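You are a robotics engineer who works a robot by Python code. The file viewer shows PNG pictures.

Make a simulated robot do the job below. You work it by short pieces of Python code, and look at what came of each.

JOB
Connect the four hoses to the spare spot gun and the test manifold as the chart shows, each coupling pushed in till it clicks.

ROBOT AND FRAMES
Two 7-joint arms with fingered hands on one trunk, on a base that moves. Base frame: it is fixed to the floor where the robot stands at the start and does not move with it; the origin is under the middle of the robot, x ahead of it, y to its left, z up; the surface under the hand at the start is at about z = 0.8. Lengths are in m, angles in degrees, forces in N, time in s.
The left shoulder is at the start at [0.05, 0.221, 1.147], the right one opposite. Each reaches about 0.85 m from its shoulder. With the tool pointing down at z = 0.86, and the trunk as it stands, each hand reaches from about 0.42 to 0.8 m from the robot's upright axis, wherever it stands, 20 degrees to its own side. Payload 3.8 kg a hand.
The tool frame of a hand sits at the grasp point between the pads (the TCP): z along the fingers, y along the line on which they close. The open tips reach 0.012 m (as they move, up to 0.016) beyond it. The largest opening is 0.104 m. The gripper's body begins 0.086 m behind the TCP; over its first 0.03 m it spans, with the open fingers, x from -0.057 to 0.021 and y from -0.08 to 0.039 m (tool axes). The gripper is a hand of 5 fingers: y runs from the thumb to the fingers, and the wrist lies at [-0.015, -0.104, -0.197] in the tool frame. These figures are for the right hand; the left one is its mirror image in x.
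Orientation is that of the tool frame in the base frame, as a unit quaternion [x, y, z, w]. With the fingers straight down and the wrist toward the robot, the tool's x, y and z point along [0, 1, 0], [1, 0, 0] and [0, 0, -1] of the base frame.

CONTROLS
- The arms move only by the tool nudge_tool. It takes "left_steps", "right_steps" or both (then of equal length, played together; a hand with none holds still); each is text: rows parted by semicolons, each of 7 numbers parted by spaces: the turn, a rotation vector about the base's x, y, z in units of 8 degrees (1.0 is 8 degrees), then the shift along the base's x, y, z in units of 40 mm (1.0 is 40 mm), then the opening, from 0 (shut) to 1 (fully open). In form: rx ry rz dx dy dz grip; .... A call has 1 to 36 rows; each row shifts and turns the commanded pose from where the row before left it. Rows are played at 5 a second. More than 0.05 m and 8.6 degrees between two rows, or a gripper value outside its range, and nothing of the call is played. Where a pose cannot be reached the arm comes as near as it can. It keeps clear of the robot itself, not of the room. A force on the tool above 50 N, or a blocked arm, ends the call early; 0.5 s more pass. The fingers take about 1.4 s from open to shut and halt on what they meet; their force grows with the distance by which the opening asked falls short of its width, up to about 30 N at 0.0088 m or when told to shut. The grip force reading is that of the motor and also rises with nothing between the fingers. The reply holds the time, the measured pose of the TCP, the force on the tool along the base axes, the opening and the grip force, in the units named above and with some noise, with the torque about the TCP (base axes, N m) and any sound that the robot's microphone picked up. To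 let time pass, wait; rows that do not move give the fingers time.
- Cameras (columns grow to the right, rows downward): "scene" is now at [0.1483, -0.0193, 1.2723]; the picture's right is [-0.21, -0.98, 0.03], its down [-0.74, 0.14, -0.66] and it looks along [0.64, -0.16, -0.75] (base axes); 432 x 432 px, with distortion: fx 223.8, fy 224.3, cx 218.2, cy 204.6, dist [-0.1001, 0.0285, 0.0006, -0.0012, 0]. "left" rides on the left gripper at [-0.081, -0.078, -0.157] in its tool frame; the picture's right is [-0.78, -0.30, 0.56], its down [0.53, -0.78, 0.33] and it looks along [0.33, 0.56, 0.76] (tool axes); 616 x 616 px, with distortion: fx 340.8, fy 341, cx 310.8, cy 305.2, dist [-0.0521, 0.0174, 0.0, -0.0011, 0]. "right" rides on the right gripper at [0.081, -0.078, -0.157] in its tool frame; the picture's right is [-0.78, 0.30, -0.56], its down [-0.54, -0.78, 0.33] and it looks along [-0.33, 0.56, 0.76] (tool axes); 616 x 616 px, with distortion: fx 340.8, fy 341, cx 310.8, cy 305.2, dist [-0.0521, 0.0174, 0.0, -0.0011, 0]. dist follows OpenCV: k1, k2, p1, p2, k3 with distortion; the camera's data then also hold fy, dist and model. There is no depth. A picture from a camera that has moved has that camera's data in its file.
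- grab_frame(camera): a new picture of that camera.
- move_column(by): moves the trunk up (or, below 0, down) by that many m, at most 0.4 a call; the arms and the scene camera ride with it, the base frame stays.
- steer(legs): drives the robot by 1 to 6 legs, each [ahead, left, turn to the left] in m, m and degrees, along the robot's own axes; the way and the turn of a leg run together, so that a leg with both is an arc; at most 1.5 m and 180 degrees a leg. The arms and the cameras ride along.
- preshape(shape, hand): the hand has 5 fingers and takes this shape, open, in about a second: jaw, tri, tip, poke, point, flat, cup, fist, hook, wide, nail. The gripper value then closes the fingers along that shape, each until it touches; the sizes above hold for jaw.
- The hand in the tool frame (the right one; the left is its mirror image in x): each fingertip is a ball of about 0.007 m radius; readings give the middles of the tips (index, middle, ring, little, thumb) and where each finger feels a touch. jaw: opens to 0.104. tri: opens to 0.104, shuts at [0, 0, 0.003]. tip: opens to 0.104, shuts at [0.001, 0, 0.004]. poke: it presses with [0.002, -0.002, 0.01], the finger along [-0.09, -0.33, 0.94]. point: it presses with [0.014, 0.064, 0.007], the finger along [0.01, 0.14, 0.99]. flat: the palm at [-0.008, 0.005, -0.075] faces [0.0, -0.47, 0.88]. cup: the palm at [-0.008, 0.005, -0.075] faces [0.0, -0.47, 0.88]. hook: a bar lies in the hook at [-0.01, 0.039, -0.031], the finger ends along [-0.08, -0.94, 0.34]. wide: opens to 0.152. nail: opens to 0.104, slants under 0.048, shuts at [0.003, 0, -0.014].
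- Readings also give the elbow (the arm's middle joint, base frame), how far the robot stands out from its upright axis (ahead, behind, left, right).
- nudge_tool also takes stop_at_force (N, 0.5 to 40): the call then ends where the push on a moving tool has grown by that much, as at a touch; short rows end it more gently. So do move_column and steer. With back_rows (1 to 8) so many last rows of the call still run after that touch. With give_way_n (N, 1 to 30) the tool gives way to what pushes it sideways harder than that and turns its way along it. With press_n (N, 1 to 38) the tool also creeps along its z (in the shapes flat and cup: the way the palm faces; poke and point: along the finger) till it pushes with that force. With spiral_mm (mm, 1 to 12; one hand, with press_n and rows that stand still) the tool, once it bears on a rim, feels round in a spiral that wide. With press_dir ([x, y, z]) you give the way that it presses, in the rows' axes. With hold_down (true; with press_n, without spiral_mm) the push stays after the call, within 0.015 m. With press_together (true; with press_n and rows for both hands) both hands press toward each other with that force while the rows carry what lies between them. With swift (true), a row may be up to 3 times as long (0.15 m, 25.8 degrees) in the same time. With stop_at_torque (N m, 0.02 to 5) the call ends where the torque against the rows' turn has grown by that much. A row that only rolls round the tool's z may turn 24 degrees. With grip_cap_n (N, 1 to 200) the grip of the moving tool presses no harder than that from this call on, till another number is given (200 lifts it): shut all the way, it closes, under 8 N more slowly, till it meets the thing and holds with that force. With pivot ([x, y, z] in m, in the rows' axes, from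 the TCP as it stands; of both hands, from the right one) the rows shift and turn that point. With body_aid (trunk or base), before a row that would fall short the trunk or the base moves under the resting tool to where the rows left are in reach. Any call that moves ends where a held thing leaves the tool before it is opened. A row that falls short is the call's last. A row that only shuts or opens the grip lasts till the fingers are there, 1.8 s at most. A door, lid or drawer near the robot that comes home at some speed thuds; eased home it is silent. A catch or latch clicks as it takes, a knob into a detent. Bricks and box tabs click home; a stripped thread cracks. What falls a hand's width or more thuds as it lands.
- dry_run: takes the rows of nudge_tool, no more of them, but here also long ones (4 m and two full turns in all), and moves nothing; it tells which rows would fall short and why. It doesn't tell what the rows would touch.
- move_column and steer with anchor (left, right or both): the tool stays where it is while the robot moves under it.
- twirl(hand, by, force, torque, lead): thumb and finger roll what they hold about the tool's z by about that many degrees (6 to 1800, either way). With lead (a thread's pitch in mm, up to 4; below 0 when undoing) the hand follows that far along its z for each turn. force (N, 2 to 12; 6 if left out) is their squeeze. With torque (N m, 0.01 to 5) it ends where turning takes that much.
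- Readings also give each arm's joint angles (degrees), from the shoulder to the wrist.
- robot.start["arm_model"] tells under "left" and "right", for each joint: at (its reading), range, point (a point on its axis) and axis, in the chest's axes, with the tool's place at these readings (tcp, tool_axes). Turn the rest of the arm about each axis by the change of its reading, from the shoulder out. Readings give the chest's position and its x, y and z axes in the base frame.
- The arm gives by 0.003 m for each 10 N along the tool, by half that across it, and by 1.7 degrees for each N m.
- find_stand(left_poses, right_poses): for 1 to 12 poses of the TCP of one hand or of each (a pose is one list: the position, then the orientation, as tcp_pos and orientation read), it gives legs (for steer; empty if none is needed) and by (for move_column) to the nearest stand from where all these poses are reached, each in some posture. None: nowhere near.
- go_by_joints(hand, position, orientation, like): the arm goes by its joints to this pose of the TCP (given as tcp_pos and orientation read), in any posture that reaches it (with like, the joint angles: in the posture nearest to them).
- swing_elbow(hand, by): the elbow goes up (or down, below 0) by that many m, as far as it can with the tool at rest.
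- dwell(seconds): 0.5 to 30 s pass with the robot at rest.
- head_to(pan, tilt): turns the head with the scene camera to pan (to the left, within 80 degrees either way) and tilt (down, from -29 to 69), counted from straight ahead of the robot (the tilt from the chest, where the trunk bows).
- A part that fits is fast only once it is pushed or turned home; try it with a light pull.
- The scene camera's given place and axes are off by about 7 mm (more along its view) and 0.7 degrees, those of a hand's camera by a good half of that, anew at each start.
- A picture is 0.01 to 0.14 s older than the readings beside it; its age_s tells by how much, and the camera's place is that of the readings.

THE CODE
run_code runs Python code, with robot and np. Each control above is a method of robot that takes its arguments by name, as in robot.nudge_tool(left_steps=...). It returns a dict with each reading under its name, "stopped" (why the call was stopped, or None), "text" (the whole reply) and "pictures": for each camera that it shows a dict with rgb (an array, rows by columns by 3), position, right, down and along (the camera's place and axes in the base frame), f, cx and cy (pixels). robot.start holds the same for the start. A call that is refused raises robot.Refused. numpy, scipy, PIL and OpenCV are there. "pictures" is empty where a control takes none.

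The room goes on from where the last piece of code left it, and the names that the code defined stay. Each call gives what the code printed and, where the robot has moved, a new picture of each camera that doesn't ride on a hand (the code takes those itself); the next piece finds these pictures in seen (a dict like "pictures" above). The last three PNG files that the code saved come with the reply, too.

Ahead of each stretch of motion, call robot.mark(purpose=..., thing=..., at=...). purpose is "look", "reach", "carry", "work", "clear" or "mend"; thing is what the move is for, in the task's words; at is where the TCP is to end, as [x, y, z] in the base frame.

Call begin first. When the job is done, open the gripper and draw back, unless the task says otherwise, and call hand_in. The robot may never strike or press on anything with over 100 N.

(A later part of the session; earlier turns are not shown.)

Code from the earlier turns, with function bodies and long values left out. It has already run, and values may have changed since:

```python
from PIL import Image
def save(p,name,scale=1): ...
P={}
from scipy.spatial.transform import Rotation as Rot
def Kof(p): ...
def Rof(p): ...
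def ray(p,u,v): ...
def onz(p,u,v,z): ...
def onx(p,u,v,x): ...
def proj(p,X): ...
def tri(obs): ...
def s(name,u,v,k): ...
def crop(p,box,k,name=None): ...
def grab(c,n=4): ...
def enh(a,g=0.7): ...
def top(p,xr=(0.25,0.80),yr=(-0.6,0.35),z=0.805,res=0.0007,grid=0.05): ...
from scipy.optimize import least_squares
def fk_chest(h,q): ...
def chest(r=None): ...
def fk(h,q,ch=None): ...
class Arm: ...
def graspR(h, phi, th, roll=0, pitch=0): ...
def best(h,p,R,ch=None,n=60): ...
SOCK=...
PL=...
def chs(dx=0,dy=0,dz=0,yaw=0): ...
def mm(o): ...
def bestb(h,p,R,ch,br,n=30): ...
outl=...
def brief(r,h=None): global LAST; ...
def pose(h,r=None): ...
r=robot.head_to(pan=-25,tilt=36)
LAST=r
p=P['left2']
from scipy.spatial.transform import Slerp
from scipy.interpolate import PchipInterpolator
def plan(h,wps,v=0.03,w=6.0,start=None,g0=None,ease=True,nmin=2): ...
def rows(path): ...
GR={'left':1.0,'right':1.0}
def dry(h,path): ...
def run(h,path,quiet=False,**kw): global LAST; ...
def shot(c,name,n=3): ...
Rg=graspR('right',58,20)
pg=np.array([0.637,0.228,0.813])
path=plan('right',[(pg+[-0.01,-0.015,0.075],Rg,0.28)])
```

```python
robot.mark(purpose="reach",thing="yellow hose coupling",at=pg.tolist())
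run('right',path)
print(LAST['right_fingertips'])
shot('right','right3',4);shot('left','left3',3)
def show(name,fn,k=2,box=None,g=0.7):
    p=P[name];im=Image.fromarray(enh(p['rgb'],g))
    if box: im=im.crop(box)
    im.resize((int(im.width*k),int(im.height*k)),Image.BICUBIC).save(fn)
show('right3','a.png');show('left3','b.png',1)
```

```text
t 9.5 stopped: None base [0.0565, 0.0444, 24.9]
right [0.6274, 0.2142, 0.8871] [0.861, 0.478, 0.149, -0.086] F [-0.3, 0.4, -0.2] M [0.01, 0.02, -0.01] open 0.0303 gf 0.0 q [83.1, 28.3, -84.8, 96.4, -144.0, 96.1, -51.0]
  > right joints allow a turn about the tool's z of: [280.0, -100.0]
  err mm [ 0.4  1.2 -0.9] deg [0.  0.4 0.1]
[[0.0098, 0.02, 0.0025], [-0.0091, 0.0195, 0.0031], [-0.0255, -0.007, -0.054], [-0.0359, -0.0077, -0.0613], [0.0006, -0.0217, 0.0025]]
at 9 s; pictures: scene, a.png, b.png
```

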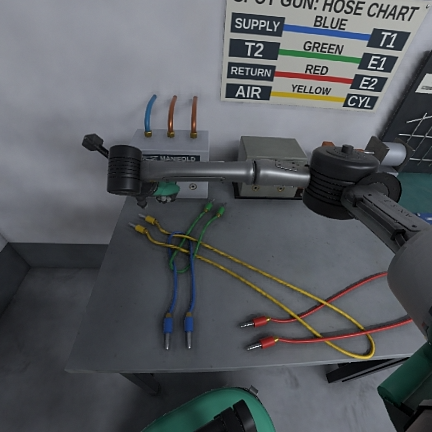

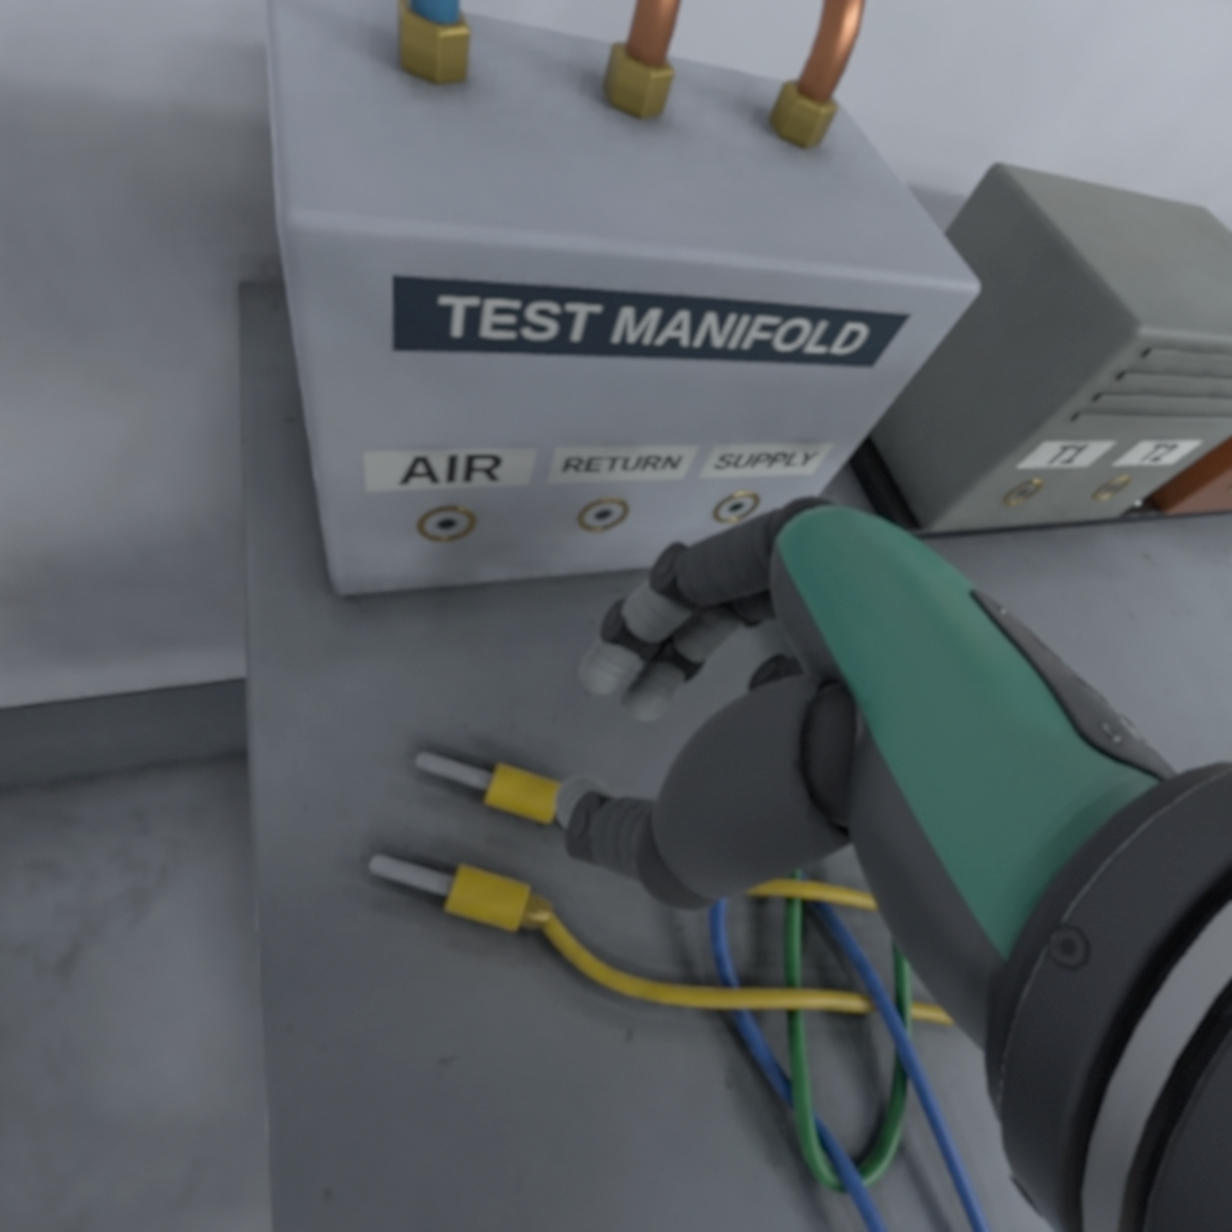

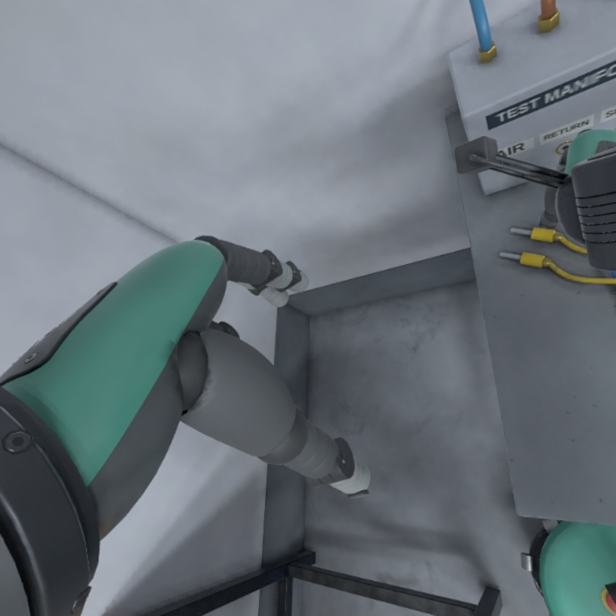

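```python
CAL={c:np.zeros(6) for c in ['scene','left','right']}
def cal(p,C=None):
    d=(C or CAL)[p['cam']];R=Rof(p);q=dict(p)
    q['position']=np.array(p['position'])+R@d[:3];R2=R@Rot.from_rotvec(d[3:]).as_matrix()
    q['right'],q['down'],q['along']=R2.T;return q
OBS={}
def ob(name,k,**kw):
    for f,(u,v) in kw.items(): OBS[(name,f)]=((u+.5)/k-.5,(v+.5)/k-.5,0.7)
ob('scene0',3,AIR=(249,499),RETURN=(317,490),SUPPLY=(384,481),T1=(570,455),T2=(644,445),E1=(775,430),E2=(832,423),CYL=(915,415),g1=(441,533),g2=(479,538),y1=(268,598),y2=(240,629),b1=(345,866),b2=(403,852),corner=(56,1048),r1=(602,809),r2=(626,858))
ob('scene1',3,AIR=(355,724),RETURN=(419,721),SUPPLY=(481,717),T1=(661,705),T2=(733,700),E1=(864,689),E2=(920,685),CYL=(1005,679),g1=(529,771),g2=(565,781),y1=(355,824),y2=(323,854),b1=(384,1147),b2=(451,1137),r1=(671,1109),r2=(693,1175))
ob('scene2',2.5,AIR=(372,465),RETURN=(428,466),SUPPLY=(482,467),T1=(640,470),T2=(702,471),E1=(813,475),E2=(866,476),CYL=(937,479),y1=(375,549),y2=(351,573),b1=(420,813),b2=(471,811),g1=(521,517),g2=(552,528),corner=(164,927),r1=(650,804),r2=(668,855))
ob('left0',2,AIR=(635,566),RETURN=(692,522),SUPPLY=(753,475),T1=(955,321),T2=(1050,249),g1=(842,496),g2=(891,485),y1=(714,657),y2=(710,702),b1=(1003,948),b2=(1065,917),corner=(822,1175))
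ob('left2',2,AIR=(1024,332),RETURN=(1131,294),y1=(1086,470),y2=(1065,520),corner=(1036,1032))
ob('right0',2,SUPPLY=(10,332),T1=(266,487),T2=(360,542),E1=(512,635),E2=(574,671),CYL=(667,723),g1=(38,443),g2=(72,488))
ob('right2',2,AIR=(264,548),RETURN=(318,616),SUPPLY=(371,683),T1=(523,870),y1=(146,651),y2=(77,653),g1=(347,775),g2=(359,825),E1=(691,1074),E2=(735,1133))
ob('right3',2,AIR=(447,523),RETURN=(603,514),SUPPLY=(736,507),T1=(1023,492),T2=(1111,488),y2=(488,898))
FIX={}  # tool-frame points: (pic,uv,xyz)
def fast(p):
    return np.array(p['position'],float),Rof(p),p['f'],p['fy'],p['cx'],p['cy'],np.array(p['dist'],float)
def pj(c,f):
    x=c[...,0]/c[...,2];y=c[...,1]/c[...,2];r2=x*x+y*y;k1,k2,p1,p2,_=f[6];k=1+k1*r2+k2*r2*r2
    return np.stack([f[2]*(x*k+2*p1*x*y+p2*(r2+2*x*x))+f[4],f[3]*(y*k+p1*(r2+2*y*y)+2*p2*x*y)+f[5]],-1)
PT={}
def BA(verbose=True):
    from collections import Counter
    cnt=Counter(f for _,f in OBS);F=[f for f in cnt if cnt[f]>=2];fi={f:i for i,f in enumerate(F)}
    for f in F:
        if f not in PT: PT[f]=tri([(cal(P[n]),*OBS[(n,g)][:2]) for n,g in OBS if g==f])[0]
    pics=sorted({n for n,_ in OBS});cams=['scene','left','right'];D=[]
    for n in pics:
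        ks=[(n,f) for f in F if (n,f) in OBS]
        if ks: D.append((n,cams.index(P[n]['cam']),fast(P[n]),np.array([fi[k[1]] for k in ks]),np.array([OBS[k] for k in ks]),ks))
    FX=[(cams.index(P[n]['cam']),fast(P[n]),np.array(uv),P[n]['tool'][0]+P[n]['tool'][1]@np.array(X),sg) for (n,uv,X,sg) in FIX.values()]
    sig=np.array([[.005,.005,.007,.012,.012,.012],[.003,.003,.004,.007,.007,.007],[.003,.003,.004,.007,.007,.007]])
    def res(x,det=False):
        C=x[:18].reshape(3,6);X=x[18:].reshape(-1,3);Rd=Rot.from_rotvec(C[:,3:]).as_matrix();o=[];dd={}
        for n,ci,f,idx,uv,ks in D:
            e=(pj(((X[idx]-f[0])@f[1]-C[ci,:3])@Rd[ci],f)-uv[:,:2]);o.append((e/uv[:,2:]).ravel())
            if det: dd.update(zip(ks,e))
        for j,(ci,f,uv,Xw,sg) in enumerate(FX):
            e=pj(((Xw-f[0])@f[1]-C[ci,:3])@Rd[ci],f)-uv;o.append(e/sg)
            if det: dd[('fix',j)]=e
        o.append((C/sig).ravel())
        return dd if det else np.concatenate(o)
    x0=np.concatenate([CAL[c] for c in cams]+[PT[f] for f in F])
    s_=least_squares(res,x0,loss='soft_l1',f_scale=2,x_scale=0.001)
    cov=np.linalg.inv(s_.jac.T@s_.jac);sd=np.sqrt(np.diag(cov))
    for i,c in enumerate(cams):
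        CAL[c]=s_.x[6*i:6*i+6]
        if verbose: print(c,(CAL[c][:3]*1e3).round(1),np.degrees(CAL[c][3:]).round(2),'sd',(sd[6*i:6*i+3]*1e3).round(1),np.degrees(sd[6*i+3:6*i+6]).round(2))
    for f,i in fi.items(): PT[f]=s_.x[18+3*i:21+3*i]
    dd=res(s_.x,True);e=np.array([np.linalg.norm(v) for v in dd.values()])
    print('rms px',np.sqrt((e**2).mean()).round(2),'n',len(e),'worst',[(k,v.round(1).tolist()) for k,v in sorted(dd.items(),key=lambda kv:-np.linalg.norm(kv[1]))[:4]])
    return {f:sd[18+3*i:21+3*i] for f,i in fi.items()}
SD=BA()
for f in PT: print(f,PT[f],(SD[f]*1e3).round(1))
p=cal(P['right3']);tp,tR=p['tool'];print(proj(p,tp+np.array(LAST['right_fingertips'])[[0,1,4]]@tR.T)*2+.5)
show('right3','a.png',6,(170,280,360,480))
```

```text
scene [-1.8  2.  11.4] [-0.12  0.33  0.23] sd [2.  2.4 1.7] [0.26 0.18 0.11]
left [1.6 1.4 0.9] [-0.08  0.04  0.4 ] sd [2.  2.1 2. ] [0.2  0.21 0.14]
right [ 0.4  0.1 -7.4] [ 0.16  0.45 -0.19] sd [1.4 1.6 2.3] [0.21 0.15 0.07]
rms px 0.43 n 91 worst [(('scene2', 'E2'), [-1.0, -0.1]), (('right2', 'g1'), [1.0, 0.3]), (('scene2', 'corner'), [-1.0, -0.2]), (('right2', 'E1'), [-0.9, 0.1])]
AIR [0.7316 0.2474 0.8487] [1.6 1.1 3. ]
RETURN [0.7344 0.1823 0.8479] [1.4 1.1 2.8]
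SUPPLY [0.7366 0.117  0.8478] [1.4 1.2 2.8]
T1 [ 0.7428 -0.073   0.8483] [1.2 1.4 2.9]
T2 [ 0.7458 -0.1525  0.8479] [1.3 1.5 3. ]
E1 [ 0.7512 -0.3031  0.8482] [2.1 2.1 3.7]
E2 [ 0.7509 -0.3705  0.8509] [2.2 2.3 3.7]
CYL [ 0.7621 -0.4866  0.8441] [3.8 3.6 5. ]
g1 [0.6927 0.0687 0.8097] [1.7 1.2 3.3]
g2 [0.6769 0.0325 0.8086] [1.6 1.2 3.3]
y1 [0.6328 0.228  0.8075] [1.5 1.1 3. ]
y2 [0.5981 0.2471 0.808 ] [1.1 1.  2.8]
b1 [0.3587 0.138  0.8105] [1.1 1.1 3.6]
b2 [0.3615 0.0981 0.8108] [1.1 1.1 3.5]
corner [0.2795 0.3096 0.7965] [0.9 1.2 3.2]
r1 [ 0.3673 -0.0421  0.8109] [3.5 1.7 8.2]
r2 [ 0.3306 -0.0521  0.806 ] [2.8 1.8 8. ]
[[603.8647 660.3284]
 [649.1988 692.9441]
 [583.3879 800.2201]]
at 9 s; pictures: a.png
```

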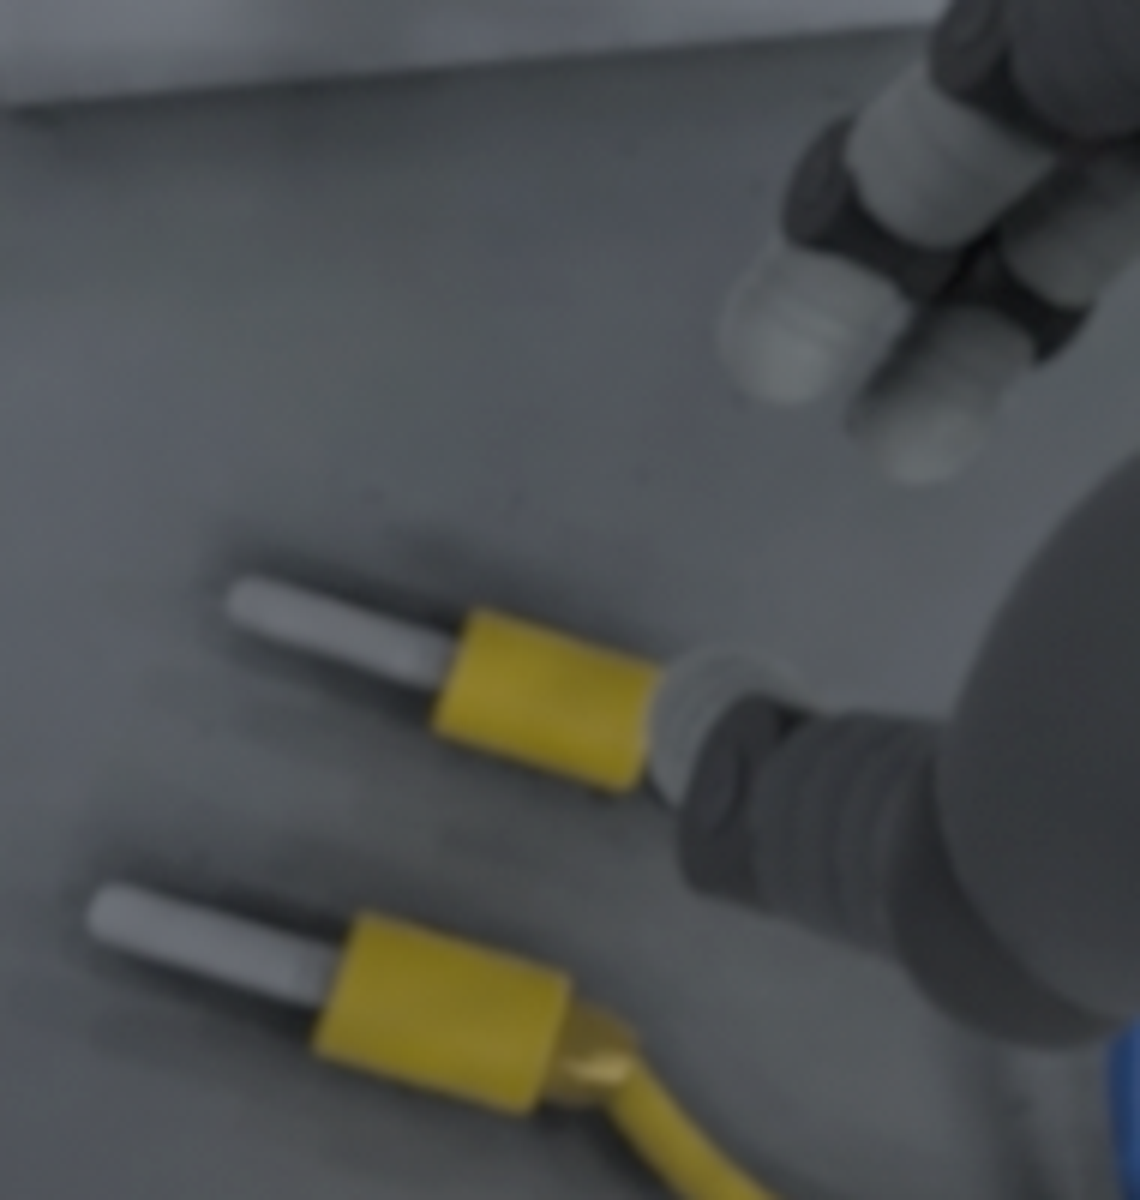

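```python
def cu(box,k,u,v): return (box[0]+(u+.5)/k-.5,box[1]+(v+.5)/k-.5)
B=(170,280);ft=np.array(LAST['right_fingertips'])
FIX['i3']=('right3',cu(B,6,787,333),ft[0],2.0);FIX['m3']=('right3',cu(B,6,918,418),ft[1],2.0);FIX['t3']=('right3',cu(B,6,720,720),ft[4],2.5)
OBS[('right3','y1')]=(*cu(B,6,555,701),0.7);OBS[('right3','y2')]=(*cu(B,6,444,1014),0.7)
SD=BA()
for f in ['AIR','RETURN','SUPPLY','T1','y1','y2','b1','g1','corner']: print(f,PT[f],(SD[f]*1e3).round(1))
p=cal(P['right3']);z=PT['y1'][2]
for nm,pts in {'y2':[(365,913),(313,1048),(572,980),(528,1115),(87,910),(630,1070)],'y1':[(476,608),(432,727),(678,672),(630,795),(225,597),(630,1070)]}.items():
    X=np.array([onz(p,*cu(B,6,*q),z) for q in pts]);f=(X[0]+X[1])/2;b=(X[2]+X[3])/2
    print(nm,'front',f,'rear',b,'len',np.linalg.norm(f-b),'dia',np.linalg.norm(X[0]-X[1]),'pin',np.linalg.norm(X[4]-f),'cone',np.linalg.norm(X[5]-b),'phi',np.degrees(np.arctan2(*(X[4]-b)[[1,0]])))
print('pin dia',np.linalg.norm(onz(p,*cu(B,6,230,910),z)-onz(p,*cu(B,6,212,968),z)))
show('right3','a.png',10,(190,235,330,285))
```

```text
scene [-1.7  2.1 10.3] [0.02 0.36 0.24] sd [2.  2.4 1.5] [0.25 0.17 0.11]
left [ 1.3  1.2 -0.4] [0.01 0.02 0.38] sd [2.  2.1 1.8] [0.2  0.21 0.14]
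right [ 0.8 -1.6 -8.8] [ 0.03  0.54 -0.22] sd [0.9 1.1 2.1] [0.18 0.12 0.07]
rms px 0.59 n 95 worst [(('fix', 0), [-0.3, -3.3]), (('fix', 2), [0.7, 1.8]), (('fix', 1), [0.4, -1.4]), (('right2', 'g1'), [1.1, 0.3])]
AIR [0.7319 0.2469 0.8504] [1.5 0.9 2.7]
RETURN [0.7346 0.1818 0.8497] [1.3 1.  2.6]
SUPPLY [0.7368 0.1164 0.8495] [1.2 1.  2.5]
T1 [ 0.7427 -0.0735  0.8504] [1.1 1.3 2.7]
y1 [0.633  0.2274 0.8096] [1.  0.8 2.6]
y2 [0.5985 0.2468 0.8094] [0.9 0.8 2.5]
b1 [0.359  0.1376 0.8114] [1.  1.1 3.5]
g1 [0.693  0.0682 0.8112] [1.5 1.1 3.1]
corner [0.2798 0.3094 0.7971] [0.9 1.2 3.1]
y2 front [0.6047 0.2582 0.8096] rear [0.5923 0.2351 0.8096] len 0.026247432718076273 dia 0.015914003335544342 pin 0.030282318522571457 cone 0.01000331101848716 phi 63.00955457167341
y1 front [0.6396 0.2392 0.8096] rear [0.6269 0.2152 0.8096] len 0.027115671258771862 dia 0.01636854657578088 pin 0.030179631669347957 cone 0.04068524404544998 phi 62.86398639266555
pin dia 0.0066808784928996095
at 9 s; pictures: a.png
```

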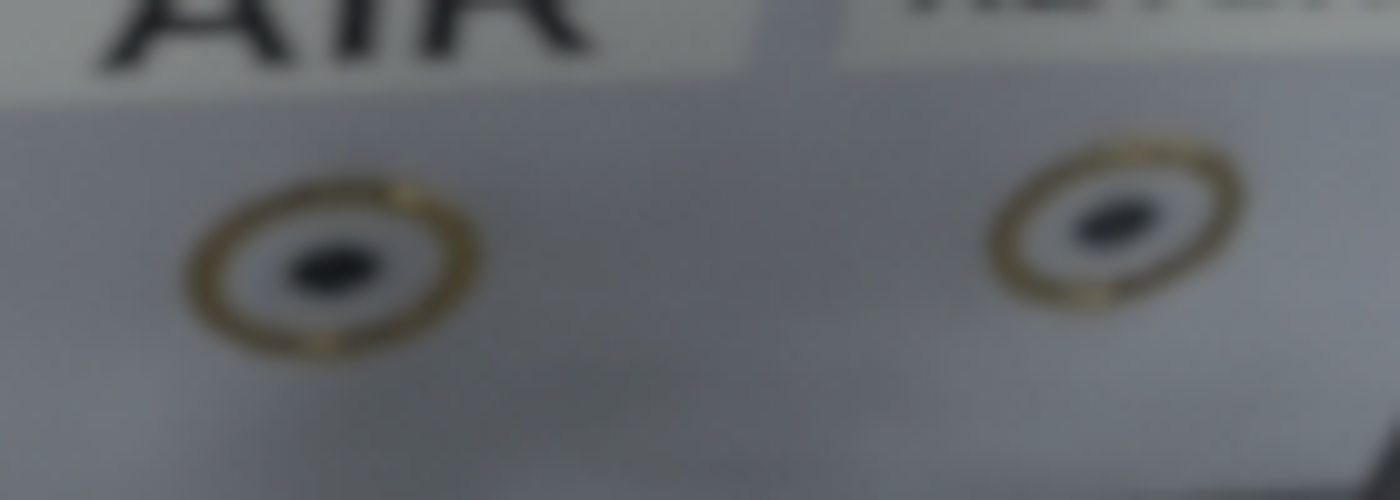

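```python
def dirv(phi,pitch=0): return np.array([np.cos(np.radians(phi))*np.cos(np.radians(pitch)),np.sin(np.radians(phi))*np.cos(np.radians(pitch)),np.sin(np.radians(pitch))])
Rg=graspR('right',63,20);pg=np.array([0.6332,0.2272,0.813])-0.0035*dirv(63)
robot.mark(purpose="reach",thing="yellow hose coupling",at=pg.tolist())
run('right',plan('right',[(pg+[0,0,0.03],Rg,0.27),(pg+[0,0,0.010],Rg,0.27)],v=0.018))
shot('right','right4',3);show('right4','a.png',5,(200,270,420,470))
print(LAST['right_fingertips'])
```

```text
t 11.0 stopped: None base [0.0565, 0.0444, 24.9]
right [0.6311, 0.2231, 0.8225] [0.841, 0.512, 0.148, -0.089] F [0.9, 0.0, 0.6] M [0.0, 0.0, 0.01] open 0.0274 gf 0.0 q [78.6, 27.2, -89.4, 91.7, -149.2, 86.6, -51.2]
  > right joints allow a turn about the tool's z of: [290.0, -150.0]
  err mm [-0.5 -1.  -0.5] deg [-0.1 -0.  -0.4]
[[0.0093, 0.0208, 0.0038], [-0.0079, 0.0224, 0.0041], [-0.0255, -0.007, -0.054], [-0.0361, -0.0077, -0.0609], [-0.0005, -0.0225, 0.0028]]
at 11 s; pictures: scene, a.png
```

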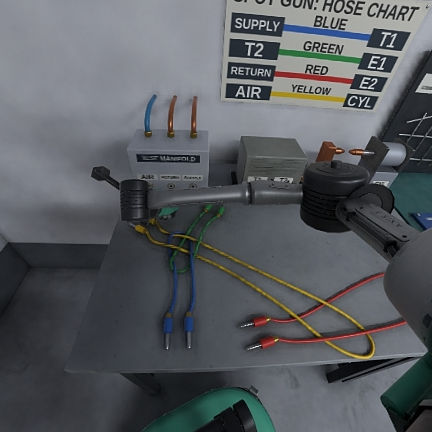

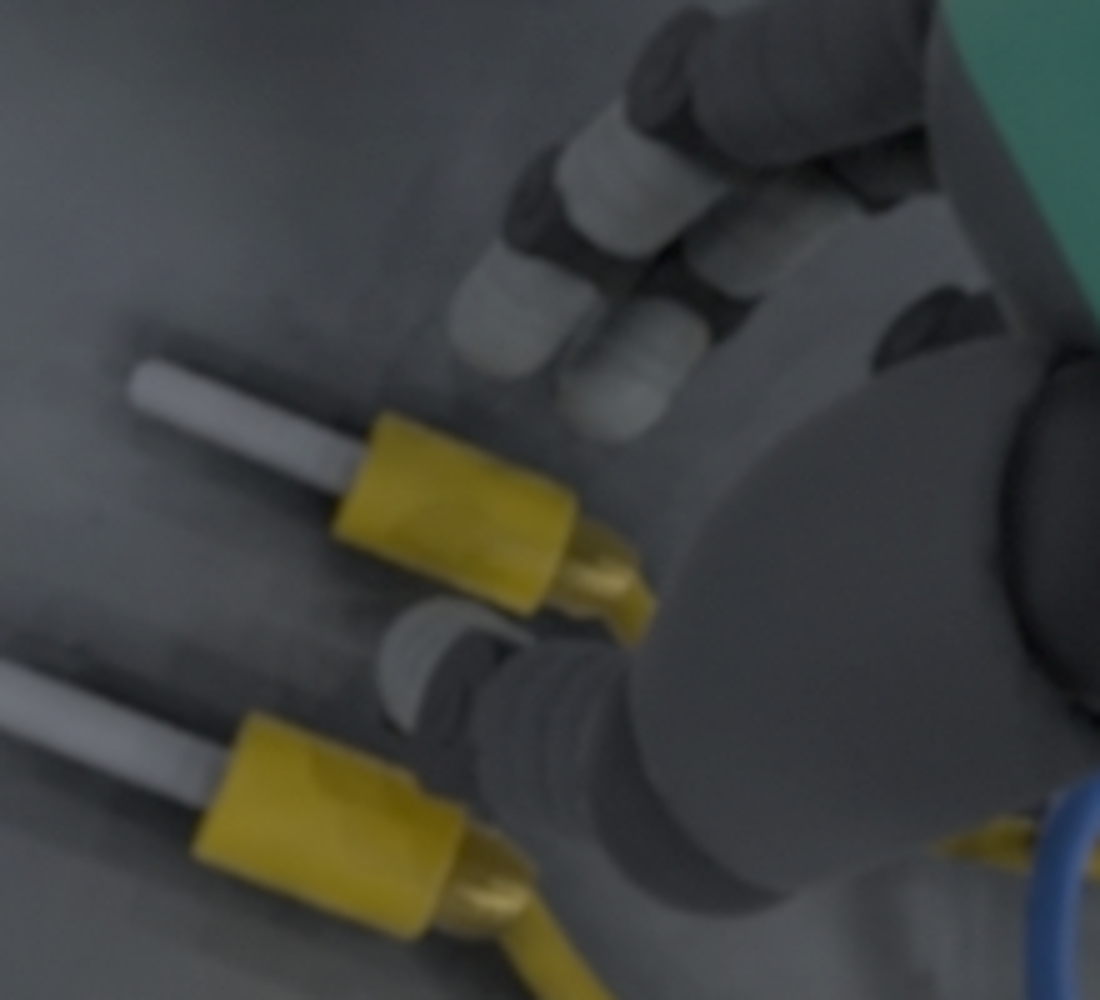

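```python
LB,LP,RB=0.0265,0.030,0.008
def fitplug(views,c0,phi0,z=None,pitch=None,verbose=True):
    """views: [(pic name,box,k,dict)], dict may hold tip, f1,f2 (front corners), r1,r2 (rear corners), c (body centre), f (pin root)"""
    def model(x,p):
        a=dirv(x[3],x[4]);c=x[:3];o={'c':c,'f':c+a*LB/2}
        v=c+a*(LB/2+LP)-p['position'];v/=np.linalg.norm(v);t=a-v*(a@v);t/=np.linalg.norm(t)
        o['tip']=c+a*(LB/2+LP-0.003)+t*0.003
        o['tc']=c+a*(LB/2+LP-0.003)
        for nm,sg in (('f',1),('r',-1)):
            e=c+sg*a*LB/2;n=np.cross(a,e-p['position']);n/=np.linalg.norm(n);o[nm+'1']=e+n*RB;o[nm+'2']=e-n*RB
        return o
    V=[(cal(P[n]),{k_:np.array(cu(b,k,*uv)) for k_,uv in d.items()}) for n,b,k,d in views]
    def res(x):
        o=[]
        for p,d in V:
            m=model(x,p)
            for k_,uv in d.items():
                if k_[-1] in '12':
                    c_=[proj(p,m[k_[0]+j])[0]-uv for j in '12'];o.append(min(c_,key=np.linalg.norm)/0.6)
                else: o.append((proj(p,m[k_])[0]-uv)/0.6)
        if z is not None:o.append([(x[2]-z[0])/z[1]])
        if pitch is not None:o.append([(x[4]-pitch[0])/pitch[1]])
        return np.concatenate(o)
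    s_=least_squares(res,[*c0,phi0,pitch[0] if pitch else 0],x_scale=[.001,.001,.001,1,1])
    sd=np.sqrt(np.diag(np.linalg.pinv(s_.jac.T@s_.jac)))
    if verbose: print('plug',s_.x[:3],'phi %.1f pitch %.1f'%tuple(s_.x[3:]),'sd',(sd[:3]*1e3).round(1),sd[3:].round(1),'rms',np.sqrt((s_.fun**2).mean()).round(2))
    return s_.x
B=(200,270)
OBS[('right4','y1')]=(*cu(B,5,458,511),0.7);OBS[('right4','y2')]=(*cu(B,5,331,826),0.7)
ft=np.array(LAST['right_fingertips']);FIX['i4']=('right4',cu(B,5,507,320),ft[0],2.0);FIX['m4']=('right4',cu(B,5,612,387),ft[1],2.0);FIX['t4']=('right4',cu(B,5,445,665),ft[4],2.5)
SD=BA();print(PT['y1'],PT['y2'],PT['AIR'])
x=fitplug([('right4',B,5,dict(tip=(128,382),f1=(388,410),f2=(333,527),r1=(580,492),r2=(533,615)))],PT['y1'],63,z=(PT['y1'][2],0.001),pitch=(0,2))
tp,tR=pose('right');a=dirv(x[3]);n=np.cross([0,0,1],a)
for i in (0,1,4):
    d=tp+tR@ft[i]-x[:3];print(i,round(d@a*1e3,1),round(d@n*1e3,1),round(d[2]*1e3,1))
```

```text
scene [-1.7  2.1 10. ] [0.06 0.34 0.23] sd [2.  2.4 1.4] [0.24 0.17 0.11]
left [ 1.   1.3 -0.7] [ 0.02 -0.01  0.36] sd [2.  2.1 1.7] [0.19 0.21 0.13]
right [ 0.6 -1.8 -9.3] [ 0.06  0.57 -0.23] sd [0.7 0.8 1.9] [0.15 0.11 0.07]
rms px 0.71 n 100 worst [(('fix', 0), [-0.1, -2.9]), (('fix', 4), [-0.9, -2.7]), (('fix', 5), [1.4, 2.1]), (('fix', 2), [0.8, 2.1])]
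[0.6333 0.2277 0.8099] [0.5985 0.2471 0.8098] [0.7318 0.2471 0.8511]
plug [0.6334 0.2277 0.8096] phi 63.2 pitch 0.0 sd [0.3 0.3 0.8] [0.9 1.8] rms 0.85
0 4.7 -20.9 12.5
1 -11.4 -22.3 6.4
4 -4.5 22.5 10.0
at 11 s; pictures: none, as the robot has not moved
```

```python
pg=np.array([0.6334,0.2277,0.811])-0.003*dirv(63)
robot.mark(purpose="reach",thing="yellow hose coupling",at=pg.tolist())
r=run('right',plan('right',[(pg,Rg,0.27)],v=0.003,ease=False),stop_at_force=2.5)
print(r['right_fingertips'])
```

```text
t 12.5 stopped: stopped in row 4 (right hand): the force on the tool changed by as much as was asked; the commanded pose now lies on the row's line, as far along as the tool got base [0.0565, 0.0444, 24.9]
right [0.6329, 0.2245, 0.815] [0.839, 0.516, 0.149, -0.088] F [0.5, 0.0, 0.4] M [-0.02, 0.02, -0.01] open 0.0277 gf 0.1 q [78.2, 26.8, -89.9, 90.7, -149.7, 85.5, -51.4]
  > right_touch: [-, [-0.0129, 0.0197, 0.0126], -, -, -]
  > right joints allow a turn about the tool's z of: [290.0, -150.0]
  > stopped in row 4 (right hand): the force on the tool changed by as much as was asked; the commanded pose now lies on the row's line, as far along as the tool got
  err mm [ 0.9 -0.5  4. ] deg [-0.2 -0.3  0.1]
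[[0.0093, 0.0208, 0.0038], [-0.0082, 0.0208, 0.0043], [-0.0255, -0.007, -0.054], [-0.0361, -0.0077, -0.0609], [-0.0005, -0.0225, 0.0028]]
at 13 s; pictures: scene
```

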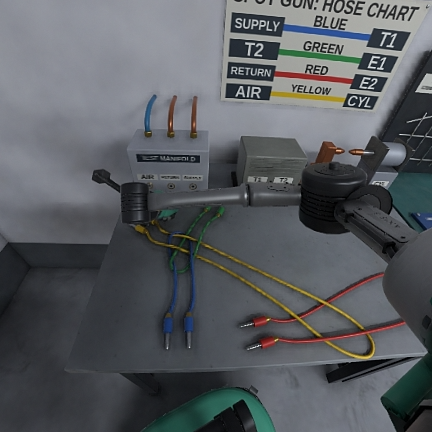

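```python
def grip(h,g,dz=0.0,**kw):
    r=robot.nudge_tool(**{h+'_steps':f'0 0 0 0 0 {dz/0.04:.4f} {g}'},**kw);GR[h]=g;brief(r,h);print(r[h+'_fingertips']);return r
robot.mark(purpose="reach",thing="yellow hose coupling",at=LAST['right_tcp_pos'])
grip('right',0)
shot('right','right5',3);show('right5','a.png',5,(200,270,420,470))
```

```text
t 13.8 stopped: None base [0.0565, 0.0444, 24.9]
right [0.6329, 0.2248, 0.8153] [0.839, 0.516, 0.149, -0.09] F [-0.3, 0.0, 1.8] M [0.01, 0.02, -0.04] open 0.0087 gf 30.1 q [78.2, 26.8, -89.9, 90.7, -149.7, 85.4, -51.3]
  > left_mean force: [0.13, -0.04, -0.23]
  > right_mean force: [0.26, -0.13, 1.05]
  > right_touch: [[0.0088, 0.0056, 0.0051], [-0.0081, 0.0065, 0.0033], -, -, [0.0003, -0.0084, 0.0049]]
  > right joints allow a turn about the tool's z of: [290.0, -150.0]
[[0.0091, 0.0097, 0.0036], [-0.0075, 0.0114, 0.0039], [-0.0246, -0.0062, -0.0568], [-0.0358, -0.0081, -0.0623], [-0.0001, -0.0129, 0.0031]]
at 14 s; pictures: scene, a.png
```

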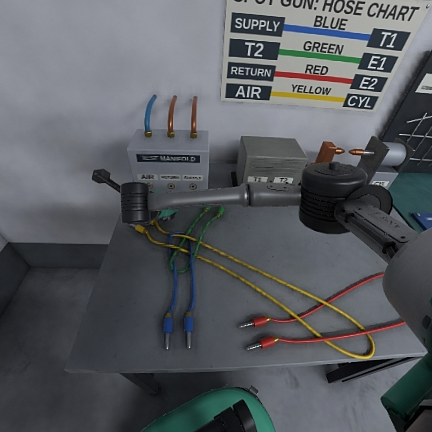

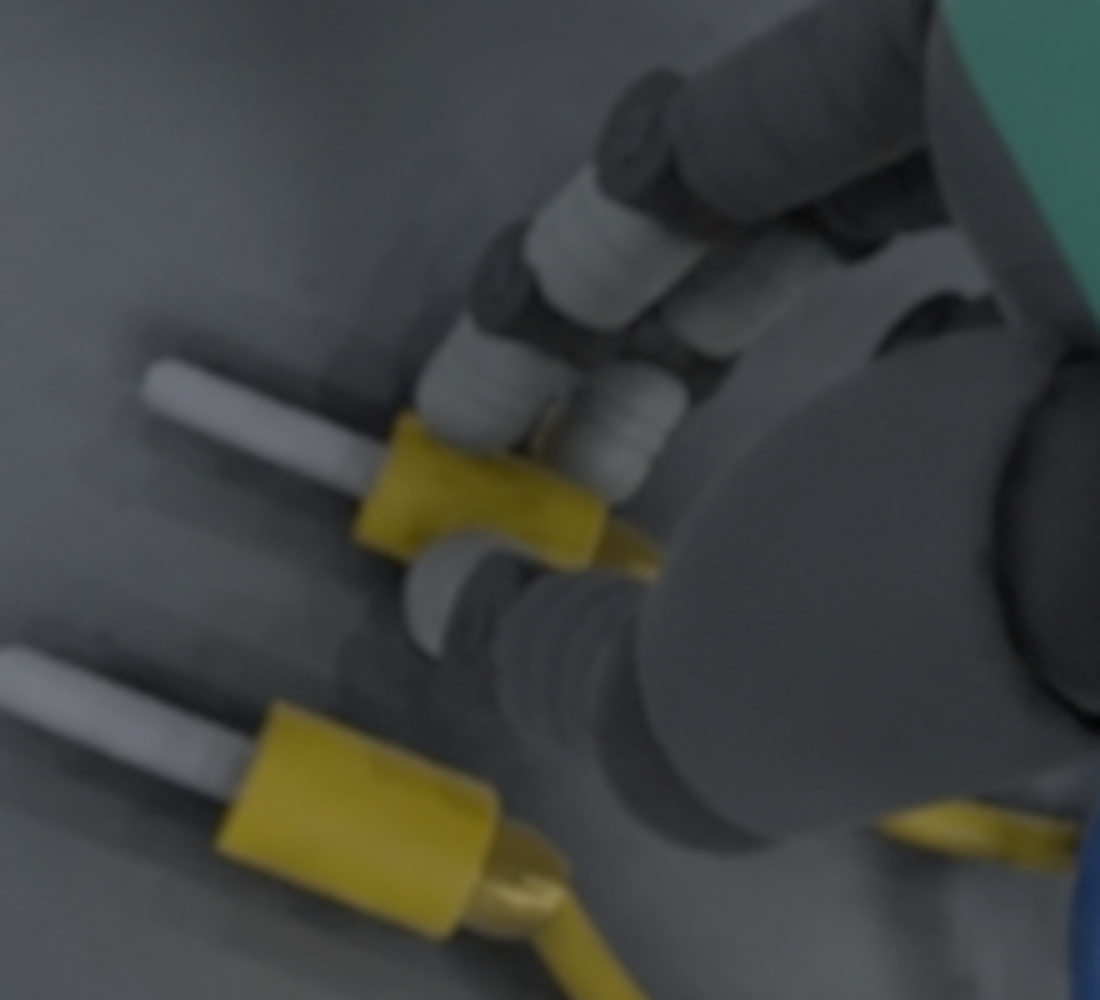

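```python
for k_ in list(FIX):
    n,uv,X,sg=FIX[k_];FIX[k_]=(n,uv,np.array(X)+([0,0.001,0.001] if k_[0]=='t' else [0,-0.0008,0.0022]),2.5)
import inspect
ZPRI={k:0.8075 for k in ['y1','y2','g1','g2','b1','b2','r1','r2']}
def BA(verbose=True):
    from collections import Counter
    cnt=Counter(f for _,f in OBS);F=[f for f in cnt if cnt[f]>=2 or f in XPRI];fi={f:i for i,f in enumerate(F)}
    for f in F:
        if f not in PT: PT[f]=tri([(cal(P[n]),*OBS[(n,g)][:2]) for n,g in OBS if g==f])[0]
    pics=sorted({n for n,_ in OBS});cams=['scene','left','right'];D=[]
    for n in pics:
        ks=[(n,f) for f in F if (n,f) in OBS]
        if ks: D.append((n,cams.index(P[n]['cam']),fast(P[n]),np.array([fi[k[1]] for k in ks]),np.array([OBS[k] for k in ks]),ks))
    FX=[(cams.index(P[n]['cam']),fast(P[n]),np.array(uv),P[n]['tool'][0]+P[n]['tool'][1]@np.array(X),sg) for (n,uv,X,sg) in FIX.values()]
    sig=np.array([[.005,.005,.008,.012,.012,.012],[.003,.003,.005,.007,.007,.007],[.003,.003,.005,.007,.007,.007]])
    zi=[fi[k] for k in ZPRI];zv=np.array(list(ZPRI.values()))
    def res(x,det=False):
        C=x[:18].reshape(3,6);X=x[18:].reshape(-1,3);Rd=Rot.from_rotvec(C[:,3:]).as_matrix();o=[];dd={}
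        for n,ci,f,idx,uv,ks in D:
            e=(pj(((X[idx]-f[0])@f[1]-C[ci,:3])@Rd[ci],f)-uv[:,:2]);o.append((e/uv[:,2:]).ravel())
            if det: dd.update(zip(ks,e))
        for j,(ci,f,uv,Xw,sg) in enumerate(FX):
            e=pj(((Xw-f[0])@f[1]-C[ci,:3])@Rd[ci],f)-uv;o.append(e/sg)
            if det: dd[('fix',j)]=e
        o.append((C/sig).ravel());o.append((X[zi,2]-zv)/0.0015)
        for f,(v,sg) in XPRI.items(): o.append((X[fi[f]]-v)/np.array(sg))
        return dd if det else np.concatenate(o)
    x0=np.concatenate([CAL[c] for c in cams]+[PT[f] for f in F])
    s_=least_squares(res,x0,loss='soft_l1',f_scale=2,x_scale=0.001)
    sd=np.sqrt(np.diag(np.linalg.inv(s_.jac.T@s_.jac)))
    for i,c in enumerate(cams):
        CAL[c]=s_.x[6*i:6*i+6]
        if verbose: print(c,(CAL[c][:3]*1e3).round(1),np.degrees(CAL[c][3:]).round(2),'sd',(sd[6*i:6*i+3]*1e3).round(1))
    for f,i in fi.items(): PT[f]=s_.x[18+3*i:21+3*i]
    dd=res(s_.x,True);e=np.array([np.linalg.norm(v) for v in dd.values()])
    print('rms px',np.sqrt((e**2).mean()).round(2),'worst',[(k,v.round(1).tolist()) for k,v in sorted(dd.items(),key=lambda kv:-np.linalg.norm(kv[1]))[:3]])
    return {f:sd[18+3*i:21+3*i] for f,i in fi.items()}
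XPRI={}
OBS[('right5','y2')]=(*cu(B,5,359,821),0.7)
SD=BA()
for f in ['AIR','RETURN','SUPPLY','T1','T2','E1','y1','y2']: print(f,PT[f],(SD[f]*1e3).round(1))
x=fitplug([('right5',B,5,dict(tip=(143,382),f1=(404,410),f2=(353,538),r1=(609,505)))],PT['y1'],63,z=(0.8075,0.0005),pitch=(0,1))
def inhand(name,x):
    tp,tR=P[name]['tool'];c=tR.T@(x[:3]-tp);a=tR.T@dirv(x[3],x[4]);print('in hand centre',(c*1e3).round(1),'axis',a,'tip',((c+a*(LB/2+LP))*1e3).round(1));return c,a
IH=inhand('right5',x)
YAW=2.1
def toolfor(h,IH,tip,phi=None,roll=25,pitch=0,th=20):
    phi=YAW if phi is None else phi
    R=graspR(h,phi,th,roll,pitch);a=R@IH[1];t=dirv(phi,pitch);v=np.cross(a,t)
    R=Rot.from_rotvec(v/max(np.linalg.norm(v),1e-12)*np.arctan2(np.linalg.norm(v),a@t)).as_matrix()@R
    return np.array(tip)-R@(IH[0]+IH[1]*(LB/2+LP)),R
p1,R1=toolfor('right',IH,PT['AIR']-0.018*dirv(YAW),roll=25)
p0,R0=pose('right');print(p1)
path=plan('right',[(p0+[0.002,0,0.022],graspR('right',58,20,2),0),(p1,R1,0)],v=0.015,w=5)
dry('right',path);
```

```text
scene [-1.4  2.4 11.6] [-0.08  0.33  0.24] sd [1.9 2.3 1.1]
left [1.7 1.  1.5] [-0.04  0.06  0.42] sd [1.9 2.1 1.3]
right [-0.1 -0.8 -6.8] [ 0.07  0.54 -0.21] sd [0.7 0.8 1.2]
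rms px 0.68 worst [(('fix', 4), [-1.7, -1.9]), (('fix', 3), [-2.5, -0.4]), (('fix', 5), [2.4, 0.2])]
AIR [0.7326 0.2471 0.8481] [1.2 0.7 1.7]
RETURN [0.7353 0.182  0.8474] [1.1 0.8 1.6]
SUPPLY [0.7376 0.1165 0.847 ] [0.9 0.8 1.3]
T1 [ 0.7434 -0.0735  0.848 ] [0.9 1.  1.6]
T2 [ 0.7463 -0.1531  0.8477] [1.  1.1 1.7]
E1 [ 0.7517 -0.3038  0.8479] [1.9 1.7 2.7]
y1 [0.6338 0.2278 0.8071] [0.7 0.6 1.1]
y2 [0.599  0.247  0.8073] [0.6 0.6 1.1]
plug [0.6313 0.2286 0.8075] phi 62.7 pitch -0.2 sd [0.3 0.2 0.5] [0.7 1. ] rms 0.9
in hand centre [-0.2 -3.2  8.3] axis [0.9384 0.0084 0.3455] tip [40.4 -2.8 23.2]
[0.669  0.2386 0.8538]
dry 17 rows: every row is in reach
right fingertips at the last pose, as now bent (base frame): [[0.678, 0.232, 0.85], [0.662, 0.232, 0.844], [0.625, 0.225, 0.898], [0.612, 0.224, 0.9], [0.668, 0.252, 0.857]]
at 14 s; pictures: scene
```

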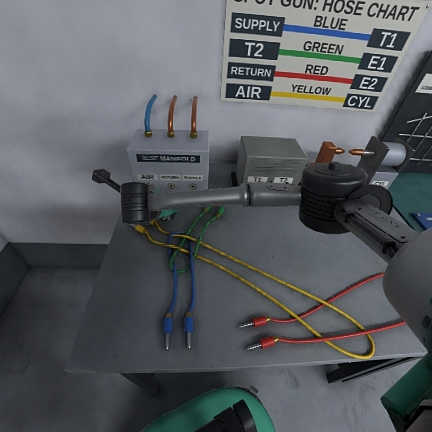

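```python
robot.mark(purpose="carry",thing="yellow hose coupling to AIR",at=p1.tolist())
r=run('right',path);print(r['right_fingertips'])
shot('right','right6',4);shot('left','left6',4);shot('scene','scene6',4)
show('right6','a.png',2);show('left6','b.png',5,(440,90,616,330))
```

```text
t 15.0 stopped: stopped in row 4 (right hand): the held thing left the tool; the commanded pose is now the measured one base [0.0565, 0.0444, 24.9]
right [0.6329, 0.2246, 0.8286] [0.85, 0.496, 0.147, -0.098] F [-0.2, -0.6, 0.3] M [-0.04, -0.01, -0.01] open 0.0003 gf 24.6 q [78.9, 26.8, -88.3, 91.1, -147.7, 87.5, -50.4]
  > right joints allow a turn about the tool's z of: [280.0, -150.0]
  > stopped in row 4 (right hand): the held thing left the tool; the commanded pose is now the measured one
  err mm [-36.1 -14.  -25.2] deg [-21.2 -12.9  57.3]
[[0.0086, 0.0049, 0.0037], [-0.0089, 0.0051, 0.0044], [-0.0252, -0.0075, -0.0564], [-0.036, -0.0082, -0.0624], [0.0005, -0.0051, 0.003]]
at 15 s; pictures: scene, a.png, b.png
```

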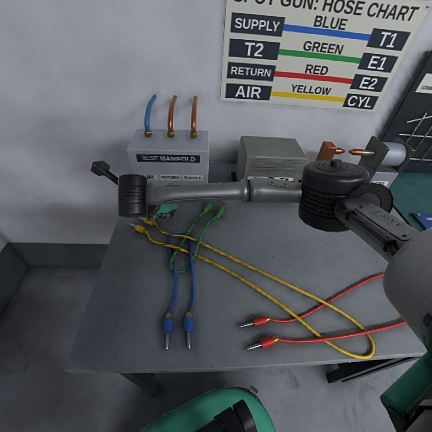

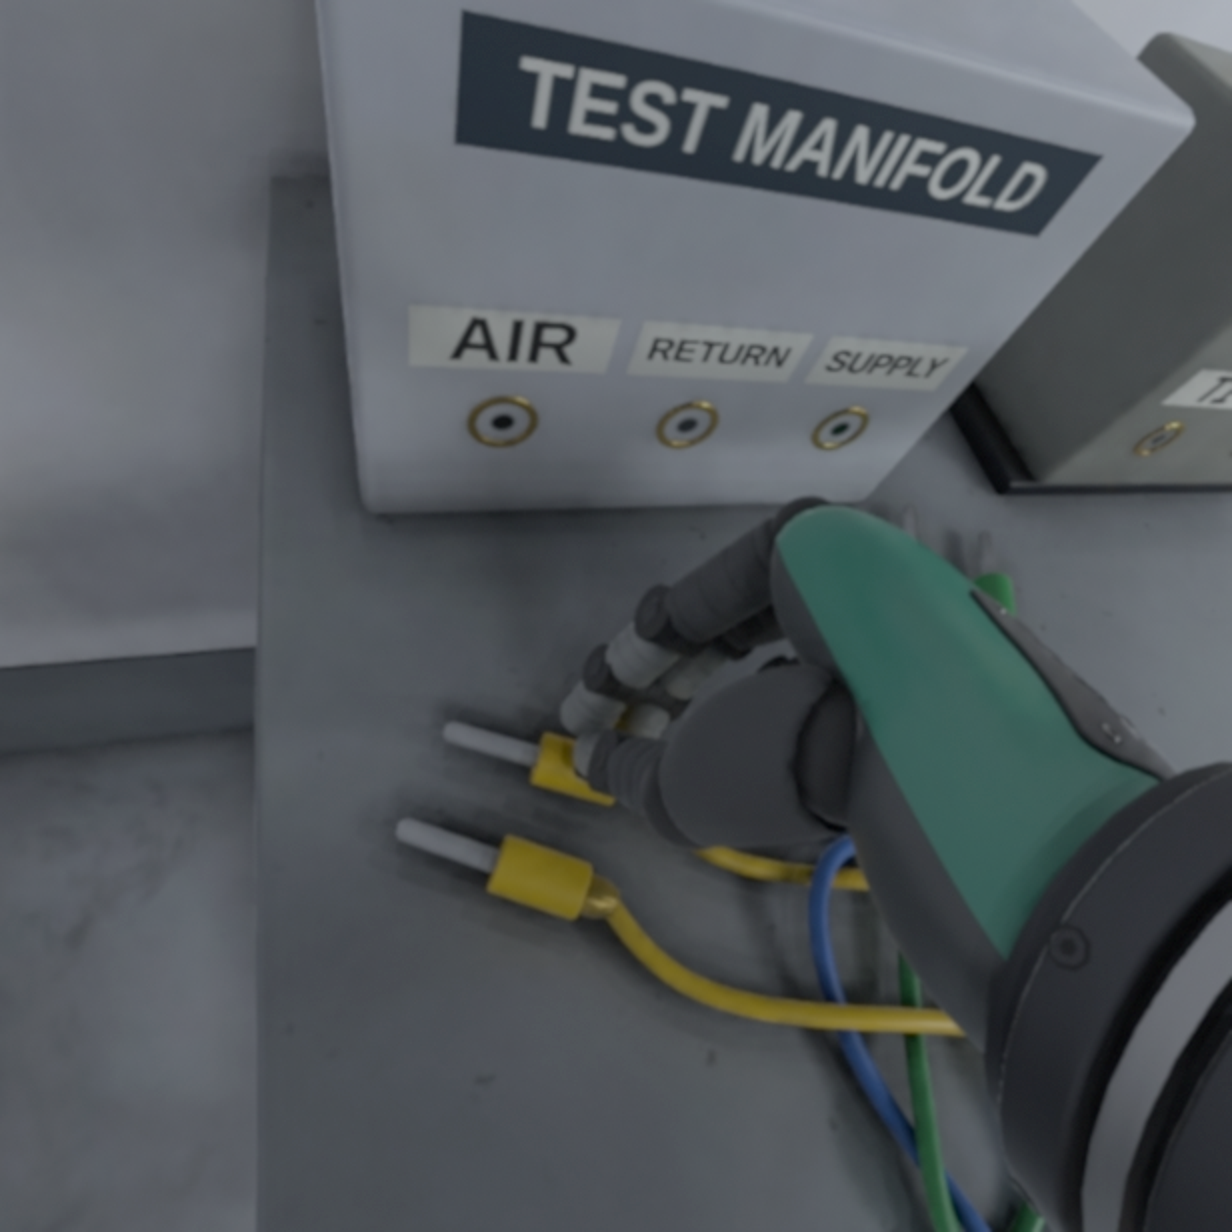

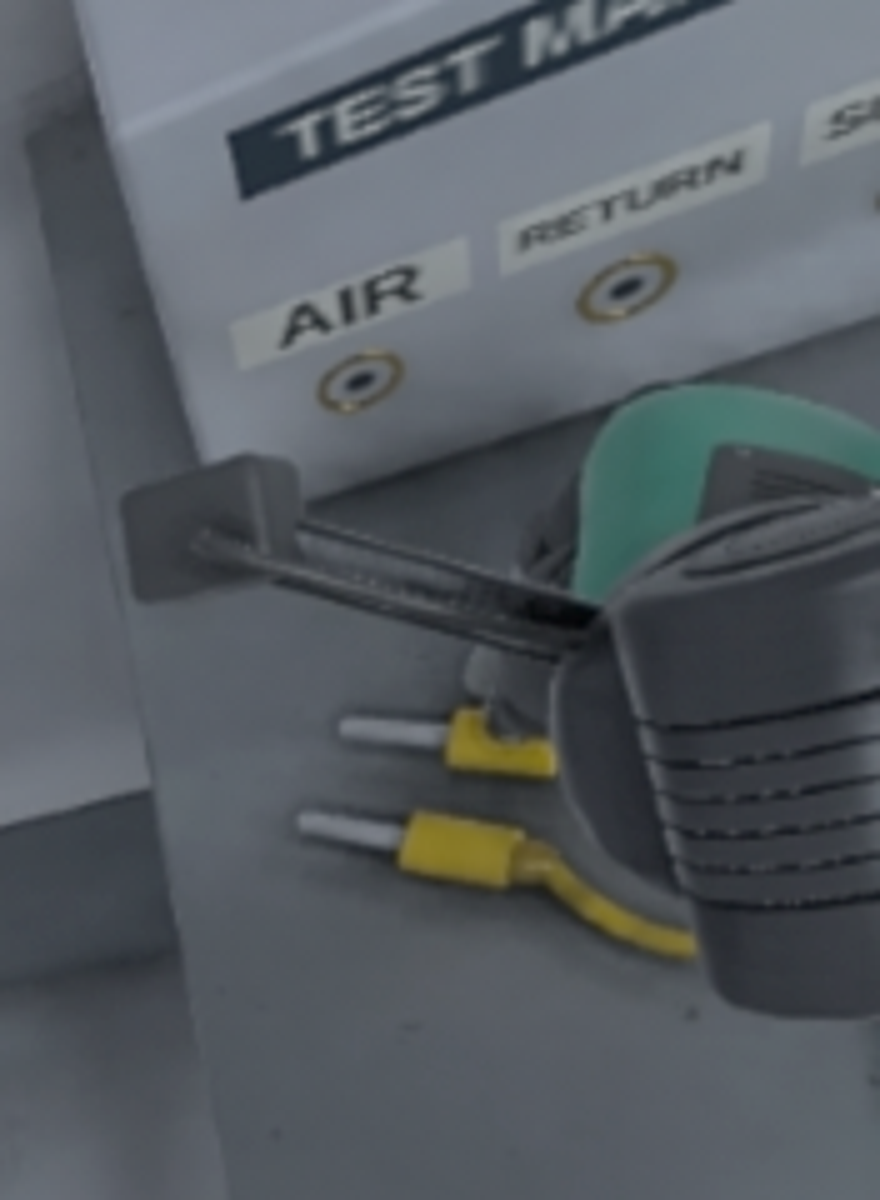

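```python
ob('right6',2,AIR=(503,422),RETURN=(688,425),SUPPLY=(841,428),T1=(1158,439),y2=(540,877))
Rg=graspR('right',63,10,-5);pg=np.array([0.6315,0.228,0.812])-0.003*dirv(63)
robot.mark(purpose="mend",thing="yellow hose coupling",at=pg.tolist())
r=run('right',plan('right',[(pg+[0,0,0.017],Rg,0.23)],w=3,nmin=4));print(r['right_fingertips'])
shot('right','right7',3);show('right7','a.png',5,(200,270,420,470))
```

```text
t 16.5 stopped: None base [0.0565, 0.0444, 24.9]
right [0.6307, 0.2245, 0.8297] [0.848, 0.521, 0.099, -0.006] F [0.0, -0.1, -0.1] M [-0.02, 0.05, 0.0] open 0.0242 gf 0.1 q [83.3, 20.0, -93.0, 84.6, -144.6, 94.4, -56.9]
  > right joints allow a turn about the tool's z of: [80.0, -100.0]
  err mm [ 0.6 -0.8  0.7] deg [-0.1 -0.3 -0.3]
[[0.0089, 0.0192, 0.0043], [-0.009, 0.0186, 0.0036], [-0.0248, -0.0073, -0.0552], [-0.0378, -0.0084, -0.0619], [0.0005, -0.0187, 0.0034]]
at 16 s; pictures: scene, a.png
```

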